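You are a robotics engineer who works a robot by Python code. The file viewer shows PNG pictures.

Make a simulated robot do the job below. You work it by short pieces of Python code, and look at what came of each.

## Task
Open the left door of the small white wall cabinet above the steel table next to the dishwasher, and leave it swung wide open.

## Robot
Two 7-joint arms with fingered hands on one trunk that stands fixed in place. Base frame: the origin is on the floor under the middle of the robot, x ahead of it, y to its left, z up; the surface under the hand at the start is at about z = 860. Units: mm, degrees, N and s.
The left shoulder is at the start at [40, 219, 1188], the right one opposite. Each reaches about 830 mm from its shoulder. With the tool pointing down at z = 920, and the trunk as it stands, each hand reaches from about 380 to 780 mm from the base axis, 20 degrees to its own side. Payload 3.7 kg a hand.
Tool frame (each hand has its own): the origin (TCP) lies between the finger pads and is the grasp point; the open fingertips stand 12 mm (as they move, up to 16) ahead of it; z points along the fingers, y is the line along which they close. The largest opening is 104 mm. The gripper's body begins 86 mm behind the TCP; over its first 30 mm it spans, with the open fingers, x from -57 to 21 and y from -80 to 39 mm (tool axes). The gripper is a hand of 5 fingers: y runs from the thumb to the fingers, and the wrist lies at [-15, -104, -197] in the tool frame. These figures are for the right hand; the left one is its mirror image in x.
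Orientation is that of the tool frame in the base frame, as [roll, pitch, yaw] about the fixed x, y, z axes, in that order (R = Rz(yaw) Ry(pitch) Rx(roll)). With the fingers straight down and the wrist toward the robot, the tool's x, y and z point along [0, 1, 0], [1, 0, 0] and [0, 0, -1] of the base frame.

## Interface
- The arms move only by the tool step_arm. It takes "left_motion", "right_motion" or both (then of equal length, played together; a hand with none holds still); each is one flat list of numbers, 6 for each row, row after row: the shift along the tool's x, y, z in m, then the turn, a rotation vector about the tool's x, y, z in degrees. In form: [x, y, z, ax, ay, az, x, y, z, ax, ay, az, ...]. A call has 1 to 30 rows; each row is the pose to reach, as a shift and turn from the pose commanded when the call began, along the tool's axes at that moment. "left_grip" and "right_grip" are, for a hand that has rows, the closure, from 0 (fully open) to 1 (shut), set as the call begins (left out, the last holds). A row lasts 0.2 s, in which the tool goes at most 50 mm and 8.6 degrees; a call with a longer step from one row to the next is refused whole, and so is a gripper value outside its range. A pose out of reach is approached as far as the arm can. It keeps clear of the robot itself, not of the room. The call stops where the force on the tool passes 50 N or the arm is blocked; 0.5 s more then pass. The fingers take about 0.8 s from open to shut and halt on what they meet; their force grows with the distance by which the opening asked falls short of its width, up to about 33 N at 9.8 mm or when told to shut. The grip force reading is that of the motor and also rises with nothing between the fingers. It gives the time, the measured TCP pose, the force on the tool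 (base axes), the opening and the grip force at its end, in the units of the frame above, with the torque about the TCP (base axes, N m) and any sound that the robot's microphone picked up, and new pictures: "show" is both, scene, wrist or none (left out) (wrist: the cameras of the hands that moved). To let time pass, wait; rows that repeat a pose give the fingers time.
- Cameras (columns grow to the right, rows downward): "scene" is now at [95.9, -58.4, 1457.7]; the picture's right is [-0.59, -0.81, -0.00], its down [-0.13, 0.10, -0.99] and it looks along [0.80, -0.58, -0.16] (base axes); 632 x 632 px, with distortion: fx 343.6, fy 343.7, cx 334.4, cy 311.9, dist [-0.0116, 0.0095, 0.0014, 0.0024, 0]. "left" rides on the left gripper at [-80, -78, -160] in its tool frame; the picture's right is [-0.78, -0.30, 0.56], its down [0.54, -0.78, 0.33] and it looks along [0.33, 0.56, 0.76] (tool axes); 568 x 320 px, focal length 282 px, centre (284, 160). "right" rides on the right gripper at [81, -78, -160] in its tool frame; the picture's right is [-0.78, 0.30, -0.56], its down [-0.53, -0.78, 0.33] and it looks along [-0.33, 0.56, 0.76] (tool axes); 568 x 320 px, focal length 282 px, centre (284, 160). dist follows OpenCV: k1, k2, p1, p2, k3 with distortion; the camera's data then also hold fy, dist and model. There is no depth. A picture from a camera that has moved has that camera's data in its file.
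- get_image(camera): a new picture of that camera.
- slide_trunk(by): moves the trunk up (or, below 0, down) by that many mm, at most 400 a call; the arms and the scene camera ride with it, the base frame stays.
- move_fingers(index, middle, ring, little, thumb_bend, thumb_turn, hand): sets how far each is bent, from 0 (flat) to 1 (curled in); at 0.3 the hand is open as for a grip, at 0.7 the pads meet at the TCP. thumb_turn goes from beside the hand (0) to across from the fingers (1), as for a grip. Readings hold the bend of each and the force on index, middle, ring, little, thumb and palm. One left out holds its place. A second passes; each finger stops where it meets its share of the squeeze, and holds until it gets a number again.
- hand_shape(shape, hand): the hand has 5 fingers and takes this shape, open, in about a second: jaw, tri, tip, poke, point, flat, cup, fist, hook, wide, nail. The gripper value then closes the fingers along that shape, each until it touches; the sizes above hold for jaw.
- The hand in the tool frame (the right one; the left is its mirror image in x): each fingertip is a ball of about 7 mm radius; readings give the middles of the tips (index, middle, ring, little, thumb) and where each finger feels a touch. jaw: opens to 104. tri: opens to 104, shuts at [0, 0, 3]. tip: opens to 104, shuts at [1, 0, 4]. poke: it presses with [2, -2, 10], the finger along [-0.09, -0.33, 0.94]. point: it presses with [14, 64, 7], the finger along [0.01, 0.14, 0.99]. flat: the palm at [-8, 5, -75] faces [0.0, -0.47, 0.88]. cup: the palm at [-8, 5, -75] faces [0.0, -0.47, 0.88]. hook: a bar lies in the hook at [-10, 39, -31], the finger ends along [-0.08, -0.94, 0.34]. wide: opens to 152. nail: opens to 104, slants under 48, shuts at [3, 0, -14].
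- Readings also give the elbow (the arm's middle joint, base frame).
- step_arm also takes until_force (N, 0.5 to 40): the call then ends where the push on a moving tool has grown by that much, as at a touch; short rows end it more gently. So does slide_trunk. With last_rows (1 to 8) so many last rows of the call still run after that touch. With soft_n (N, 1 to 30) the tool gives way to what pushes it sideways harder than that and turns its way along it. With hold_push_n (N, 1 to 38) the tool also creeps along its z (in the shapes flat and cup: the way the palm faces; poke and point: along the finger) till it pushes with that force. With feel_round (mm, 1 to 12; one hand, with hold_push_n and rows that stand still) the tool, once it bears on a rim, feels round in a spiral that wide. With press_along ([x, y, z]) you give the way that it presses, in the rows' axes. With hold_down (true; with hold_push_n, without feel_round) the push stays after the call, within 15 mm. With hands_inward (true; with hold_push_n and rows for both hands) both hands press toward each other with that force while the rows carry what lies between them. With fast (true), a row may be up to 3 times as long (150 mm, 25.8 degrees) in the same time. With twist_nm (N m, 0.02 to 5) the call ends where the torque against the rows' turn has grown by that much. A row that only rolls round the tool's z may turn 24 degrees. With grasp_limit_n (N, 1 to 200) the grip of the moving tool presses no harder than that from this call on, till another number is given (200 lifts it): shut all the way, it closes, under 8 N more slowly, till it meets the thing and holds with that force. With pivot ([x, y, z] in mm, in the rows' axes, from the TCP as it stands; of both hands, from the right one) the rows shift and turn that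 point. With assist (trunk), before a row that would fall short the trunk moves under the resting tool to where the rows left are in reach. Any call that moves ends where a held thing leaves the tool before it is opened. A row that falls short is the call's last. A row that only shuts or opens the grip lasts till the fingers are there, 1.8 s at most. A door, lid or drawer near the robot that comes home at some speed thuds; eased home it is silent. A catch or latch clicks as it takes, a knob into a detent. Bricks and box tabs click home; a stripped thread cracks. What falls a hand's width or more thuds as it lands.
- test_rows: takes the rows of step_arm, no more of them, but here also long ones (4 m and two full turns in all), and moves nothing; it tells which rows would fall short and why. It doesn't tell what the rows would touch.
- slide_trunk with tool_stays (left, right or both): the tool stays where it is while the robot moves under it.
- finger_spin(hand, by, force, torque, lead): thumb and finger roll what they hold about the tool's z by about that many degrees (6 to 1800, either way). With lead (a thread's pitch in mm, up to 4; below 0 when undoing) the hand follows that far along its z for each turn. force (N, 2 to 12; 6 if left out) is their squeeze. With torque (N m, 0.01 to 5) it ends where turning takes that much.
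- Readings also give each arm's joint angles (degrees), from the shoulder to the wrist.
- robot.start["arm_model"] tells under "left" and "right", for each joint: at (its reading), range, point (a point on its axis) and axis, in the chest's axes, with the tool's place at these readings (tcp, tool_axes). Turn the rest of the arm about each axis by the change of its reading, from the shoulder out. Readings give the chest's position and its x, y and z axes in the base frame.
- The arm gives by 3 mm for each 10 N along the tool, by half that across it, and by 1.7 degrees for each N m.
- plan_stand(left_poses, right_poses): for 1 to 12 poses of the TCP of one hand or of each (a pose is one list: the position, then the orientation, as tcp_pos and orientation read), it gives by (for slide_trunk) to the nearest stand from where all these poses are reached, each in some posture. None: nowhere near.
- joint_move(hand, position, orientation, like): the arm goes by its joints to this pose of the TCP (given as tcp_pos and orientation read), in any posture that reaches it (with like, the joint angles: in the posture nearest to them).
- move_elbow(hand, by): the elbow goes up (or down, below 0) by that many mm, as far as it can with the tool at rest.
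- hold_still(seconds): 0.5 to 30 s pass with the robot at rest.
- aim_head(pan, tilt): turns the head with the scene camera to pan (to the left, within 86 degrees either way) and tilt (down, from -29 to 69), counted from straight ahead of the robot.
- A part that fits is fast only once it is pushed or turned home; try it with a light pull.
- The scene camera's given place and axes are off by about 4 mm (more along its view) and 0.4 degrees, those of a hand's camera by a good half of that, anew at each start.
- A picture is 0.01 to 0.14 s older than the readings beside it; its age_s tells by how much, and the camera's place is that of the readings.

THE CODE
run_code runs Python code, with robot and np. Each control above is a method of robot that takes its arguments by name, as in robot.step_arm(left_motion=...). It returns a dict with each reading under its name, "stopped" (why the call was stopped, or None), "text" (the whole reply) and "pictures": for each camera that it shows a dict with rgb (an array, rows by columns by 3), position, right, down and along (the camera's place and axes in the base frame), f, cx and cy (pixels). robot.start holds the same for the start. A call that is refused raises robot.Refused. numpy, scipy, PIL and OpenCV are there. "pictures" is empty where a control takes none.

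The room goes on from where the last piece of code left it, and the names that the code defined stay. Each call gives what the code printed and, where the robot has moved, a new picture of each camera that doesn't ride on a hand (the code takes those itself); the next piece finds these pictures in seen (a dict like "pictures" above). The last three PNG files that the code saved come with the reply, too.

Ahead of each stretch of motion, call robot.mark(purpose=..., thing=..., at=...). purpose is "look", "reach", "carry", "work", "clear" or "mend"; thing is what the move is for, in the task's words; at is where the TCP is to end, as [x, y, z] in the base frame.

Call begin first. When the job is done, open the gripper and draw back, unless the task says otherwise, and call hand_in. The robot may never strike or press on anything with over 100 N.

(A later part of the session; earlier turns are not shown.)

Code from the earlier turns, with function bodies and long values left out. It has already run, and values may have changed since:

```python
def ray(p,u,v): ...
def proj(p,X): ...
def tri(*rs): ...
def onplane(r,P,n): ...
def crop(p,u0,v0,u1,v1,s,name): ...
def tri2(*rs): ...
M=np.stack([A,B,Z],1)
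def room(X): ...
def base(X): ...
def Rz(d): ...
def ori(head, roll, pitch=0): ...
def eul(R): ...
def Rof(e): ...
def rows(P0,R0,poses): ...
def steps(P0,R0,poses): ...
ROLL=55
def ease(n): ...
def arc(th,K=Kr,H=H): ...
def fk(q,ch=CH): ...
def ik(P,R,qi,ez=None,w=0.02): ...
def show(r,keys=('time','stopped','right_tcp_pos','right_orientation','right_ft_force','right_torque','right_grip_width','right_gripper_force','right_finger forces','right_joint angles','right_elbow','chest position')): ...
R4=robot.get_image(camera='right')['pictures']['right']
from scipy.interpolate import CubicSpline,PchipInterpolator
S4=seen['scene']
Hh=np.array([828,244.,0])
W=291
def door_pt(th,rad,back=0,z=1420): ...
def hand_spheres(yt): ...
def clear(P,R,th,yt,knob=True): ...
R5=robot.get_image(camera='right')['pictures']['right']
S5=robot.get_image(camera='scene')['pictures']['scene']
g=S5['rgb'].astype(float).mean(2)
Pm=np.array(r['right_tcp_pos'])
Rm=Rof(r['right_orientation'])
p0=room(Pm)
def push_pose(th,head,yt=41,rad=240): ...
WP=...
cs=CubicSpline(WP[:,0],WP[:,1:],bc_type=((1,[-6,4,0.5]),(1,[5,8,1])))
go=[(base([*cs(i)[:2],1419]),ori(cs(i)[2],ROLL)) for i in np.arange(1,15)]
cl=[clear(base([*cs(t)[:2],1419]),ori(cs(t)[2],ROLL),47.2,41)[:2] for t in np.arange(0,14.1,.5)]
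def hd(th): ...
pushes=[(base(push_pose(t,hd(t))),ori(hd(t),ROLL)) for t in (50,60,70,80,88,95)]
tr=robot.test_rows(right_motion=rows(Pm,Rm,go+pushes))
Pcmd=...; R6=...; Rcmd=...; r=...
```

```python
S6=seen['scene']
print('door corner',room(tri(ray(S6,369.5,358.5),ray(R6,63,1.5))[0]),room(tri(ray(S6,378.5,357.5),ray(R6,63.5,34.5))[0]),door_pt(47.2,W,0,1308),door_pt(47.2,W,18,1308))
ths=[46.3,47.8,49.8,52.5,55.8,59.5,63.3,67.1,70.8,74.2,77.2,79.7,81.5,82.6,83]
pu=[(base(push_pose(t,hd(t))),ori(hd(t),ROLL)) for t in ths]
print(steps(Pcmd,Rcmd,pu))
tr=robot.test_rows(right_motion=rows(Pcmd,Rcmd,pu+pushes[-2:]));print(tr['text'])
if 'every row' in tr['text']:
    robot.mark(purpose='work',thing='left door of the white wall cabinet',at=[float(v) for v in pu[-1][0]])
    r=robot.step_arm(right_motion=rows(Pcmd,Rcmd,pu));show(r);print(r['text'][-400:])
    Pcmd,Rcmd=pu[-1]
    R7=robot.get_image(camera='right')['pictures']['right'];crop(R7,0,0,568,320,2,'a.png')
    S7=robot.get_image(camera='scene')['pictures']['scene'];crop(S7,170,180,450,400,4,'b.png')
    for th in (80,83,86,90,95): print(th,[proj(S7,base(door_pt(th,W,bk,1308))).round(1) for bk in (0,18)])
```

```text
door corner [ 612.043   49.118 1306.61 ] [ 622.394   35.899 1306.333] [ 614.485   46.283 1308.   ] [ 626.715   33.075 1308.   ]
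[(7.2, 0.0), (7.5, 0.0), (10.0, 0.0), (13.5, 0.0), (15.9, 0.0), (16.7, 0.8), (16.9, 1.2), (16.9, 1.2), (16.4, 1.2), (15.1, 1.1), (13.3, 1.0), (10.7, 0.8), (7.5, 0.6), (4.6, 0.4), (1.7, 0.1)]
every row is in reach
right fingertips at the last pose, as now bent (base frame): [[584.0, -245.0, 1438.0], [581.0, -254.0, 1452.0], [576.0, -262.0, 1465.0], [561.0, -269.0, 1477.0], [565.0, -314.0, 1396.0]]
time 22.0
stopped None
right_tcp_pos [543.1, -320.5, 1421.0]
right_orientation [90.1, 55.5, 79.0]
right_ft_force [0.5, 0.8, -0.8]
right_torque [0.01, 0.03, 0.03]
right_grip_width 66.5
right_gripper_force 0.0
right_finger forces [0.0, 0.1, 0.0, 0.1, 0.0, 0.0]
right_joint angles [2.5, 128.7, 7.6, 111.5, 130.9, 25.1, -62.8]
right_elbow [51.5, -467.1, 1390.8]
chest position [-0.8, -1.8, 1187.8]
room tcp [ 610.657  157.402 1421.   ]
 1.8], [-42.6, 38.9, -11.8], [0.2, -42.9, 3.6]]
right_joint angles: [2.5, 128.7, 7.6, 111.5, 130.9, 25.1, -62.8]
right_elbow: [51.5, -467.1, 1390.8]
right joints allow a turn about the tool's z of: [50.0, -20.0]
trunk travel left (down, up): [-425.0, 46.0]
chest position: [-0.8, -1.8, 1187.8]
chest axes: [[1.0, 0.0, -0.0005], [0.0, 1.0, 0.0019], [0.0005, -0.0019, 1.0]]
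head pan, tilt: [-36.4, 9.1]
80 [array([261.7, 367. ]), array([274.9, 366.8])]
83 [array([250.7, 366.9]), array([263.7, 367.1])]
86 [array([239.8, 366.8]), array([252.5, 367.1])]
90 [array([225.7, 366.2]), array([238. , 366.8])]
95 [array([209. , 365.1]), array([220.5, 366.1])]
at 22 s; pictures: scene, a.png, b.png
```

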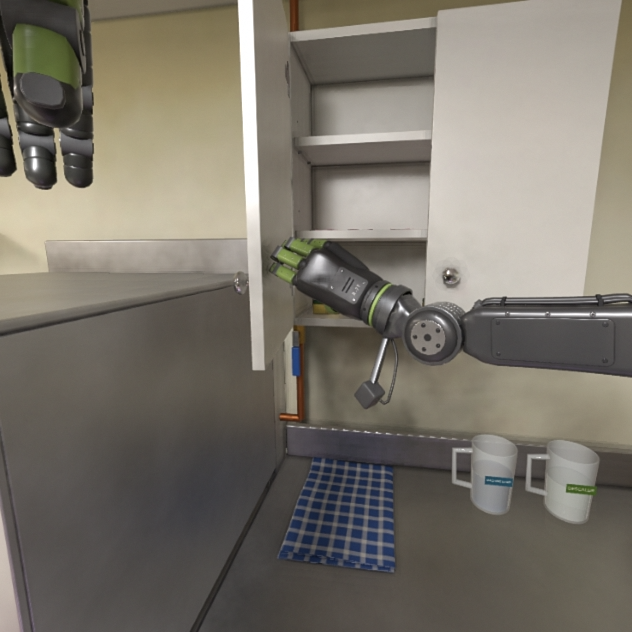

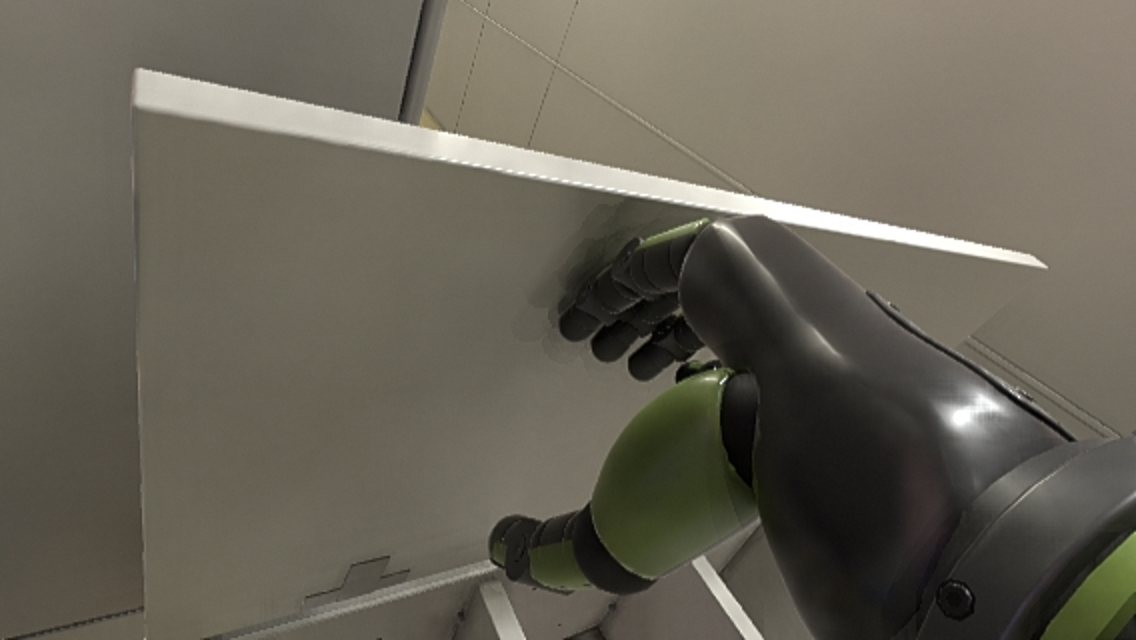

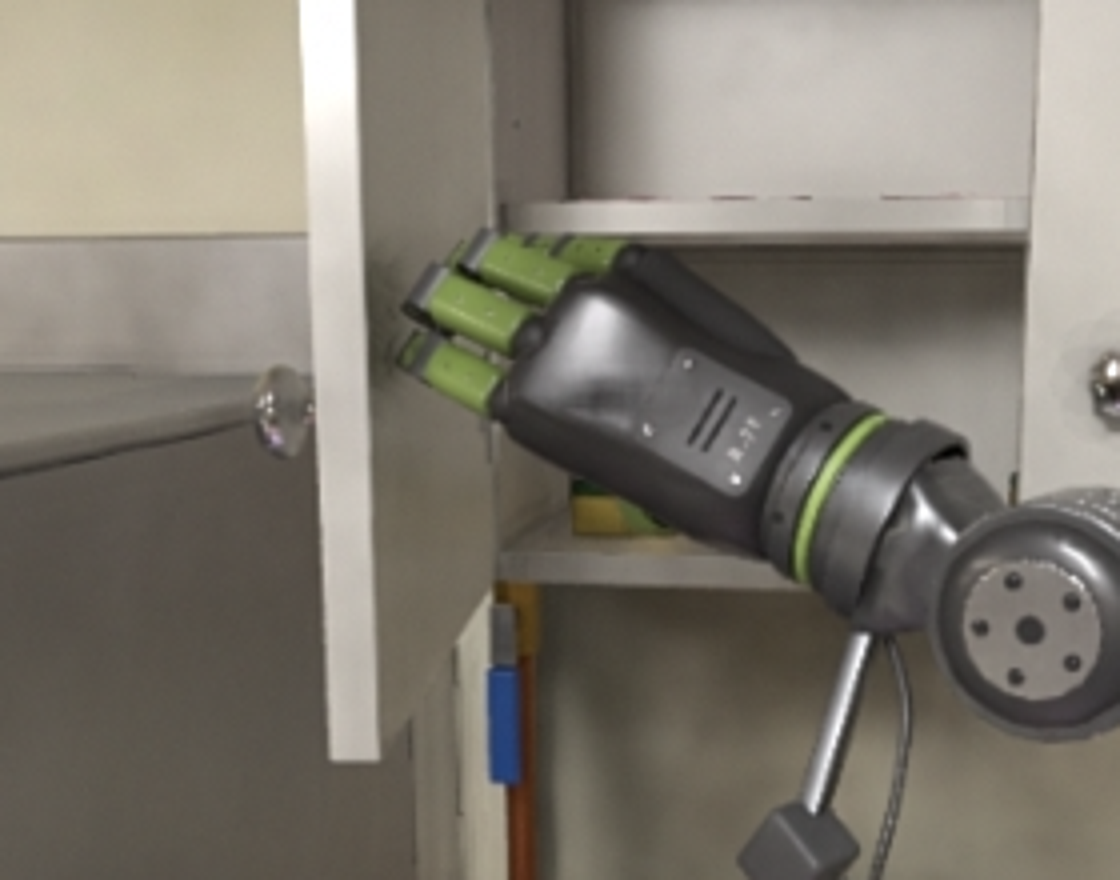

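```python
ths=[84.5,86.5,88.5,90.5,92.3,93.7,94.5]
pu=[(base(push_pose(t,hd(t))),ori(hd(t),ROLL)) for t in ths]
robot.mark(purpose='work',thing='left door of the white wall cabinet',at=[float(v) for v in pu[-1][0]])
r=robot.step_arm(right_motion=rows(Pcmd,Rcmd,pu),until_force=6);show(r)
R8=robot.get_image(camera='right')['pictures']['right'];crop(R8,0,0,568,320,2,'a.png')
S8=robot.get_image(camera='scene')['pictures']['scene'];crop(S8,150,180,430,400,4,'b.png')
for th in (86,90,93,95): print(th,[proj(S8,base(door_pt(th,W,bk,1308))).round(1) for bk in (0,18)])
```

```text
time 24.5
stopped None
right_tcp_pos [570.4, -281.4, 1419.0]
right_orientation [90.1, 55.3, 75.4]
right_ft_force [-0.1, 0.3, -0.2]
right_torque [0.02, 0.01, 0.04]
right_grip_width 66.5
right_gripper_force 0.1
right_finger forces [0.1, 0.0, 0.0, 0.0, 0.0, 0.1]
right_joint angles [-6.1, 138.4, 13.2, 111.2, 148.8, 33.8, -73.6]
right_elbow [85.5, -426.4, 1426.0]
chest position [0.7, -2.9, 1188.0]
room tcp [ 602.314  204.354 1419.   ]
86 [array([240. , 367.2]), array([252.8, 367.6])]
90 [array([225.9, 366.7]), array([238.2, 367.3])]
93 [array([215.8, 366.1]), array([227.6, 366.9])]
95 [array([209.2, 365.6]), array([220.7, 366.5])]
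at 25 s; pictures: scene, a.png, b.png
```

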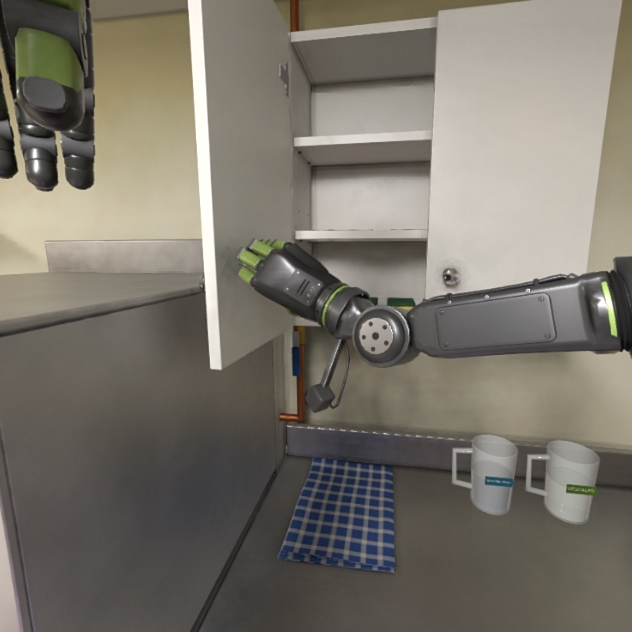

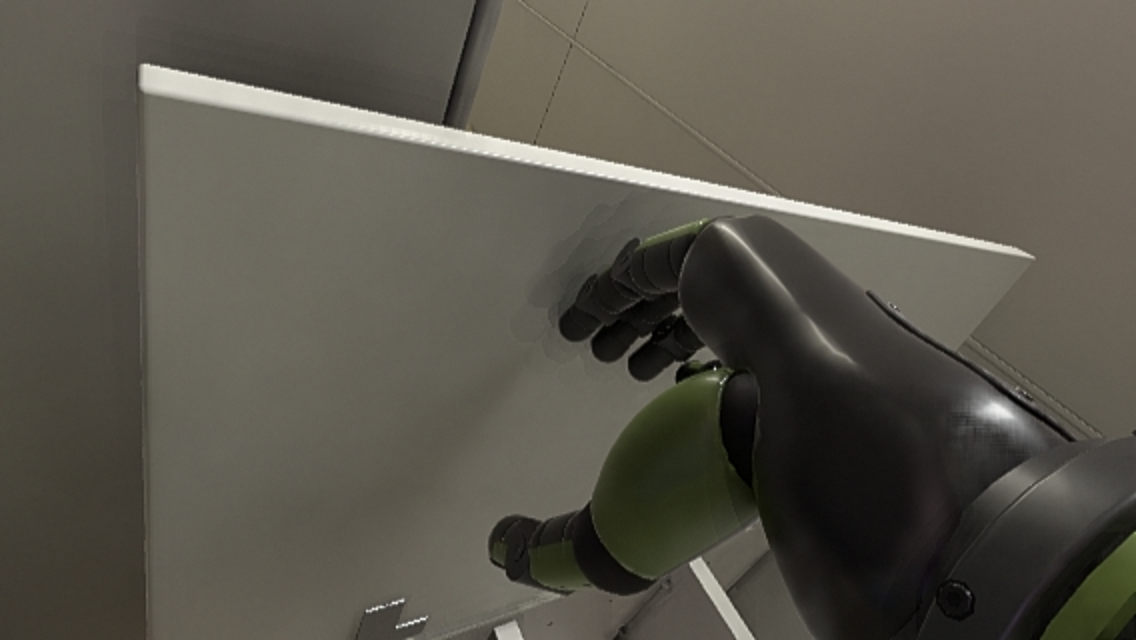

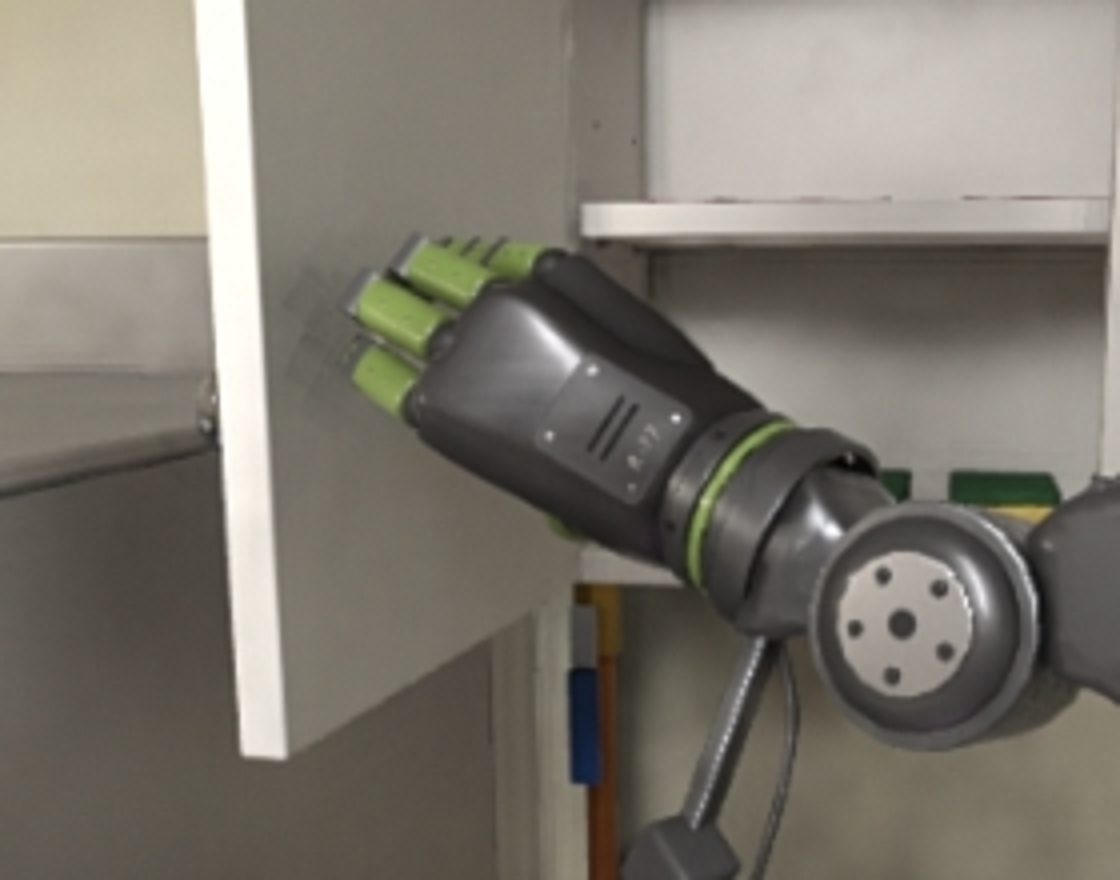

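```python
Pcmd,Rcmd=pu[-1];pa=room(Pcmd);pb=np.array([490,20,1350.])
ss=[0.04,0.13,0.26,0.40,0.55,0.69,0.82,0.92,0.98,1.0]
ret=[(base(pa+(pb-pa)*s),ori(hd(94.5),ROLL)) for s in ss]
tr=robot.test_rows(right_motion=rows(Pcmd,Rcmd,ret));print(tr['text'])
if 'every row' in tr['text']:
    robot.mark(purpose='clear',thing='left door of the white wall cabinet',at=[float(v) for v in ret[-1][0]])
    r=robot.step_arm(right_motion=rows(Pcmd,Rcmd,ret[:3]))
    print(r['stopped'])
    if r['stopped'] is None:
        r=robot.step_arm(right_motion=rows(*ret[2],ret[3:]),right_grip=0.0);show(r)
    S9=robot.get_image(camera='scene')['pictures']['scene'];crop(S9,0,0,632,632,2,'b.png')
    R9=robot.get_image(camera='right')['pictures']['right'];crop(R9,0,0,568,320,2,'a.png')
    for s_ in (S8,S9): print(s_['rgb'].astype(float).mean(2)[200,192:218].round(0))
```

```text
right hand would fall short: row 9, 10 (row 9: joint 4 at its end (1 is at the shoulder); short by 8.0 mm and 0.0 degrees; the last pose is in reach with the trunk moved by -50.0 mm; with assist the robot looks for a place from which the rows are in reach)
right fingertips at the last pose, as now bent (base frame): [[374.0, -300.0, 1368.0], [371.0, -309.0, 1382.0], [366.0, -317.0, 1395.0], [351.0, -324.0, 1406.0], [355.0, -369.0, 1326.0]]
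at 25 s; pictures: scene
```

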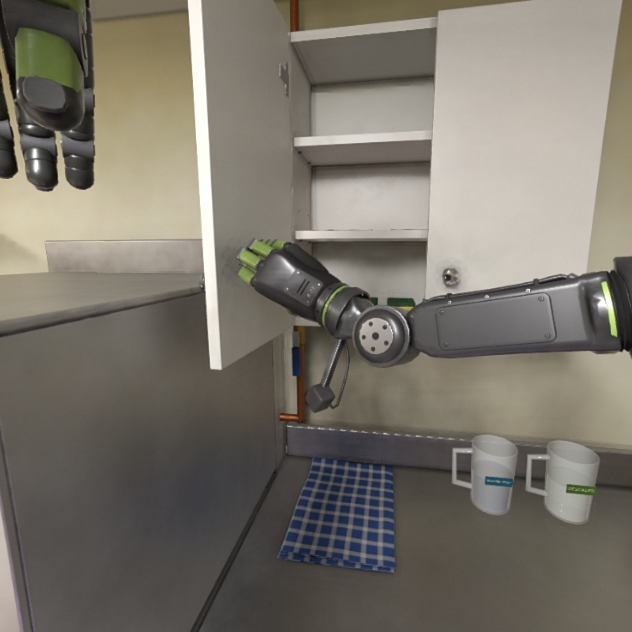

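```python
pb=np.array([540,10,1385.])
ret=[(base(pa+(pb-pa)*s),ori(hd(94.5),ROLL)) for s in ss]
tr=robot.test_rows(right_motion=rows(Pcmd,Rcmd,ret));print(tr['text'])
if 'every row' in tr['text']:
    robot.mark(purpose='clear',thing='left door of the white wall cabinet',at=[float(v) for v in ret[-1][0]])
    r=robot.step_arm(right_motion=rows(Pcmd,Rcmd,ret[:3]))
    print(r['stopped'])
    if r['stopped'] is None:
        r=robot.step_arm(right_motion=rows(*ret[2],ret[3:]),right_grip=0.0);show(r)
    S9=robot.get_image(camera='scene')['pictures']['scene'];crop(S9,0,0,632,632,2,'b.png')
    R9=robot.get_image(camera='right')['pictures']['right'];crop(R9,0,0,568,320,2,'a.png')
    for s_ in (S8,S9): print(s_['rgb'].astype(float).mean(2)[200,192:218].round(0))
```

```text
every row is in reach
right fingertips at the last pose, as now bent (base frame): [[402.0, -342.0, 1404.0], [400.0, -351.0, 1418.0], [395.0, -359.0, 1431.0], [379.0, -366.0, 1442.0], [383.0, -411.0, 1361.0]]
None
time 28.2
stopped None
right_tcp_pos [389.5, -376.4, 1383.7]
right_orientation [90.0, 55.3, 75.4]
right_ft_force [0.1, 0.6, -0.2]
right_torque [0.0, 0.0, 0.0]
right_grip_width 103.7
right_gripper_force 0.0
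right_finger forces [0.1, 0.0, 0.1, 0.1, 0.0, 0.0]
right_joint angles [64.0, 123.5, -38.5, 132.9, 129.4, 9.6, -70.4]
right_elbow [-102.5, -490.0, 1273.7]
chest position [0.2, -1.4, 1187.5]
room tcp [ 541.573    9.263 1383.7  ]
[181. 182. 181. 181. 182. 181. 178. 188. 253. 253. 252. 252. 253. 253.
 253. 253. 252. 253. 254. 242. 162. 129. 129. 131. 130. 130.]
[181. 182. 180. 181. 183. 179. 191. 248. 253. 253. 253. 253. 253. 253.
 253. 252. 252. 254. 239. 161. 129. 132. 130. 131. 130. 132.]
at 28 s; pictures: scene, b.png, a.png
```

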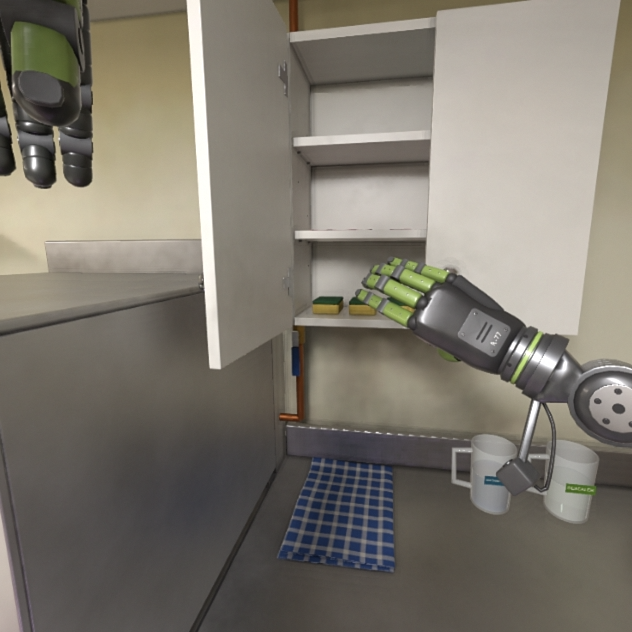

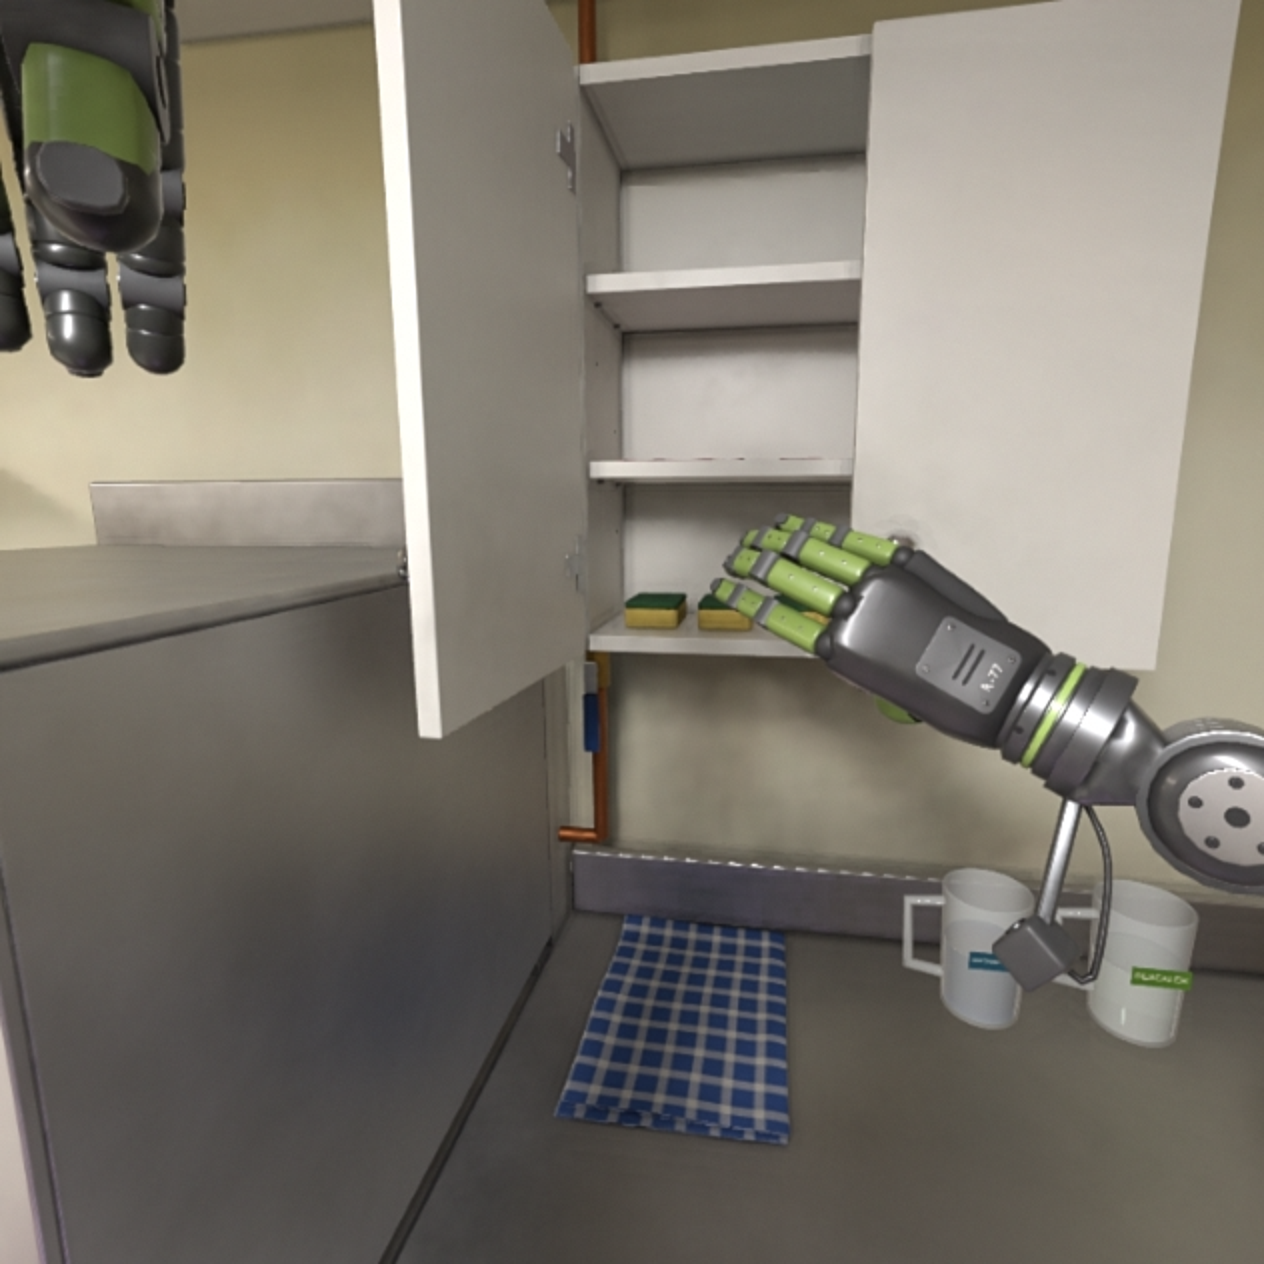

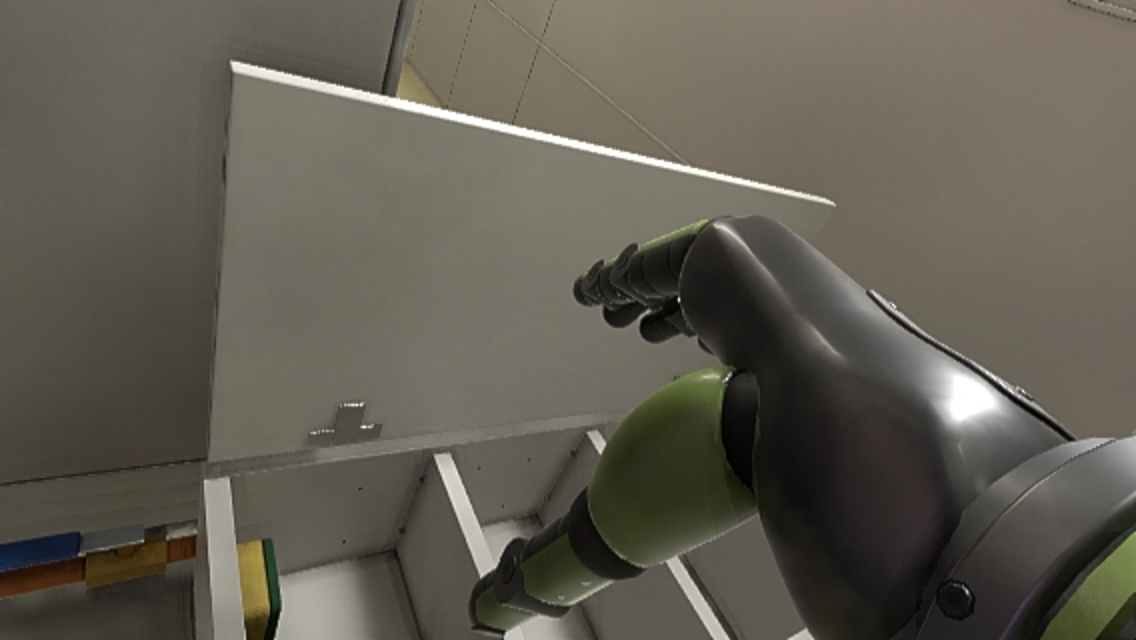

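Request:
hand_in()

```text
Handed in.
```

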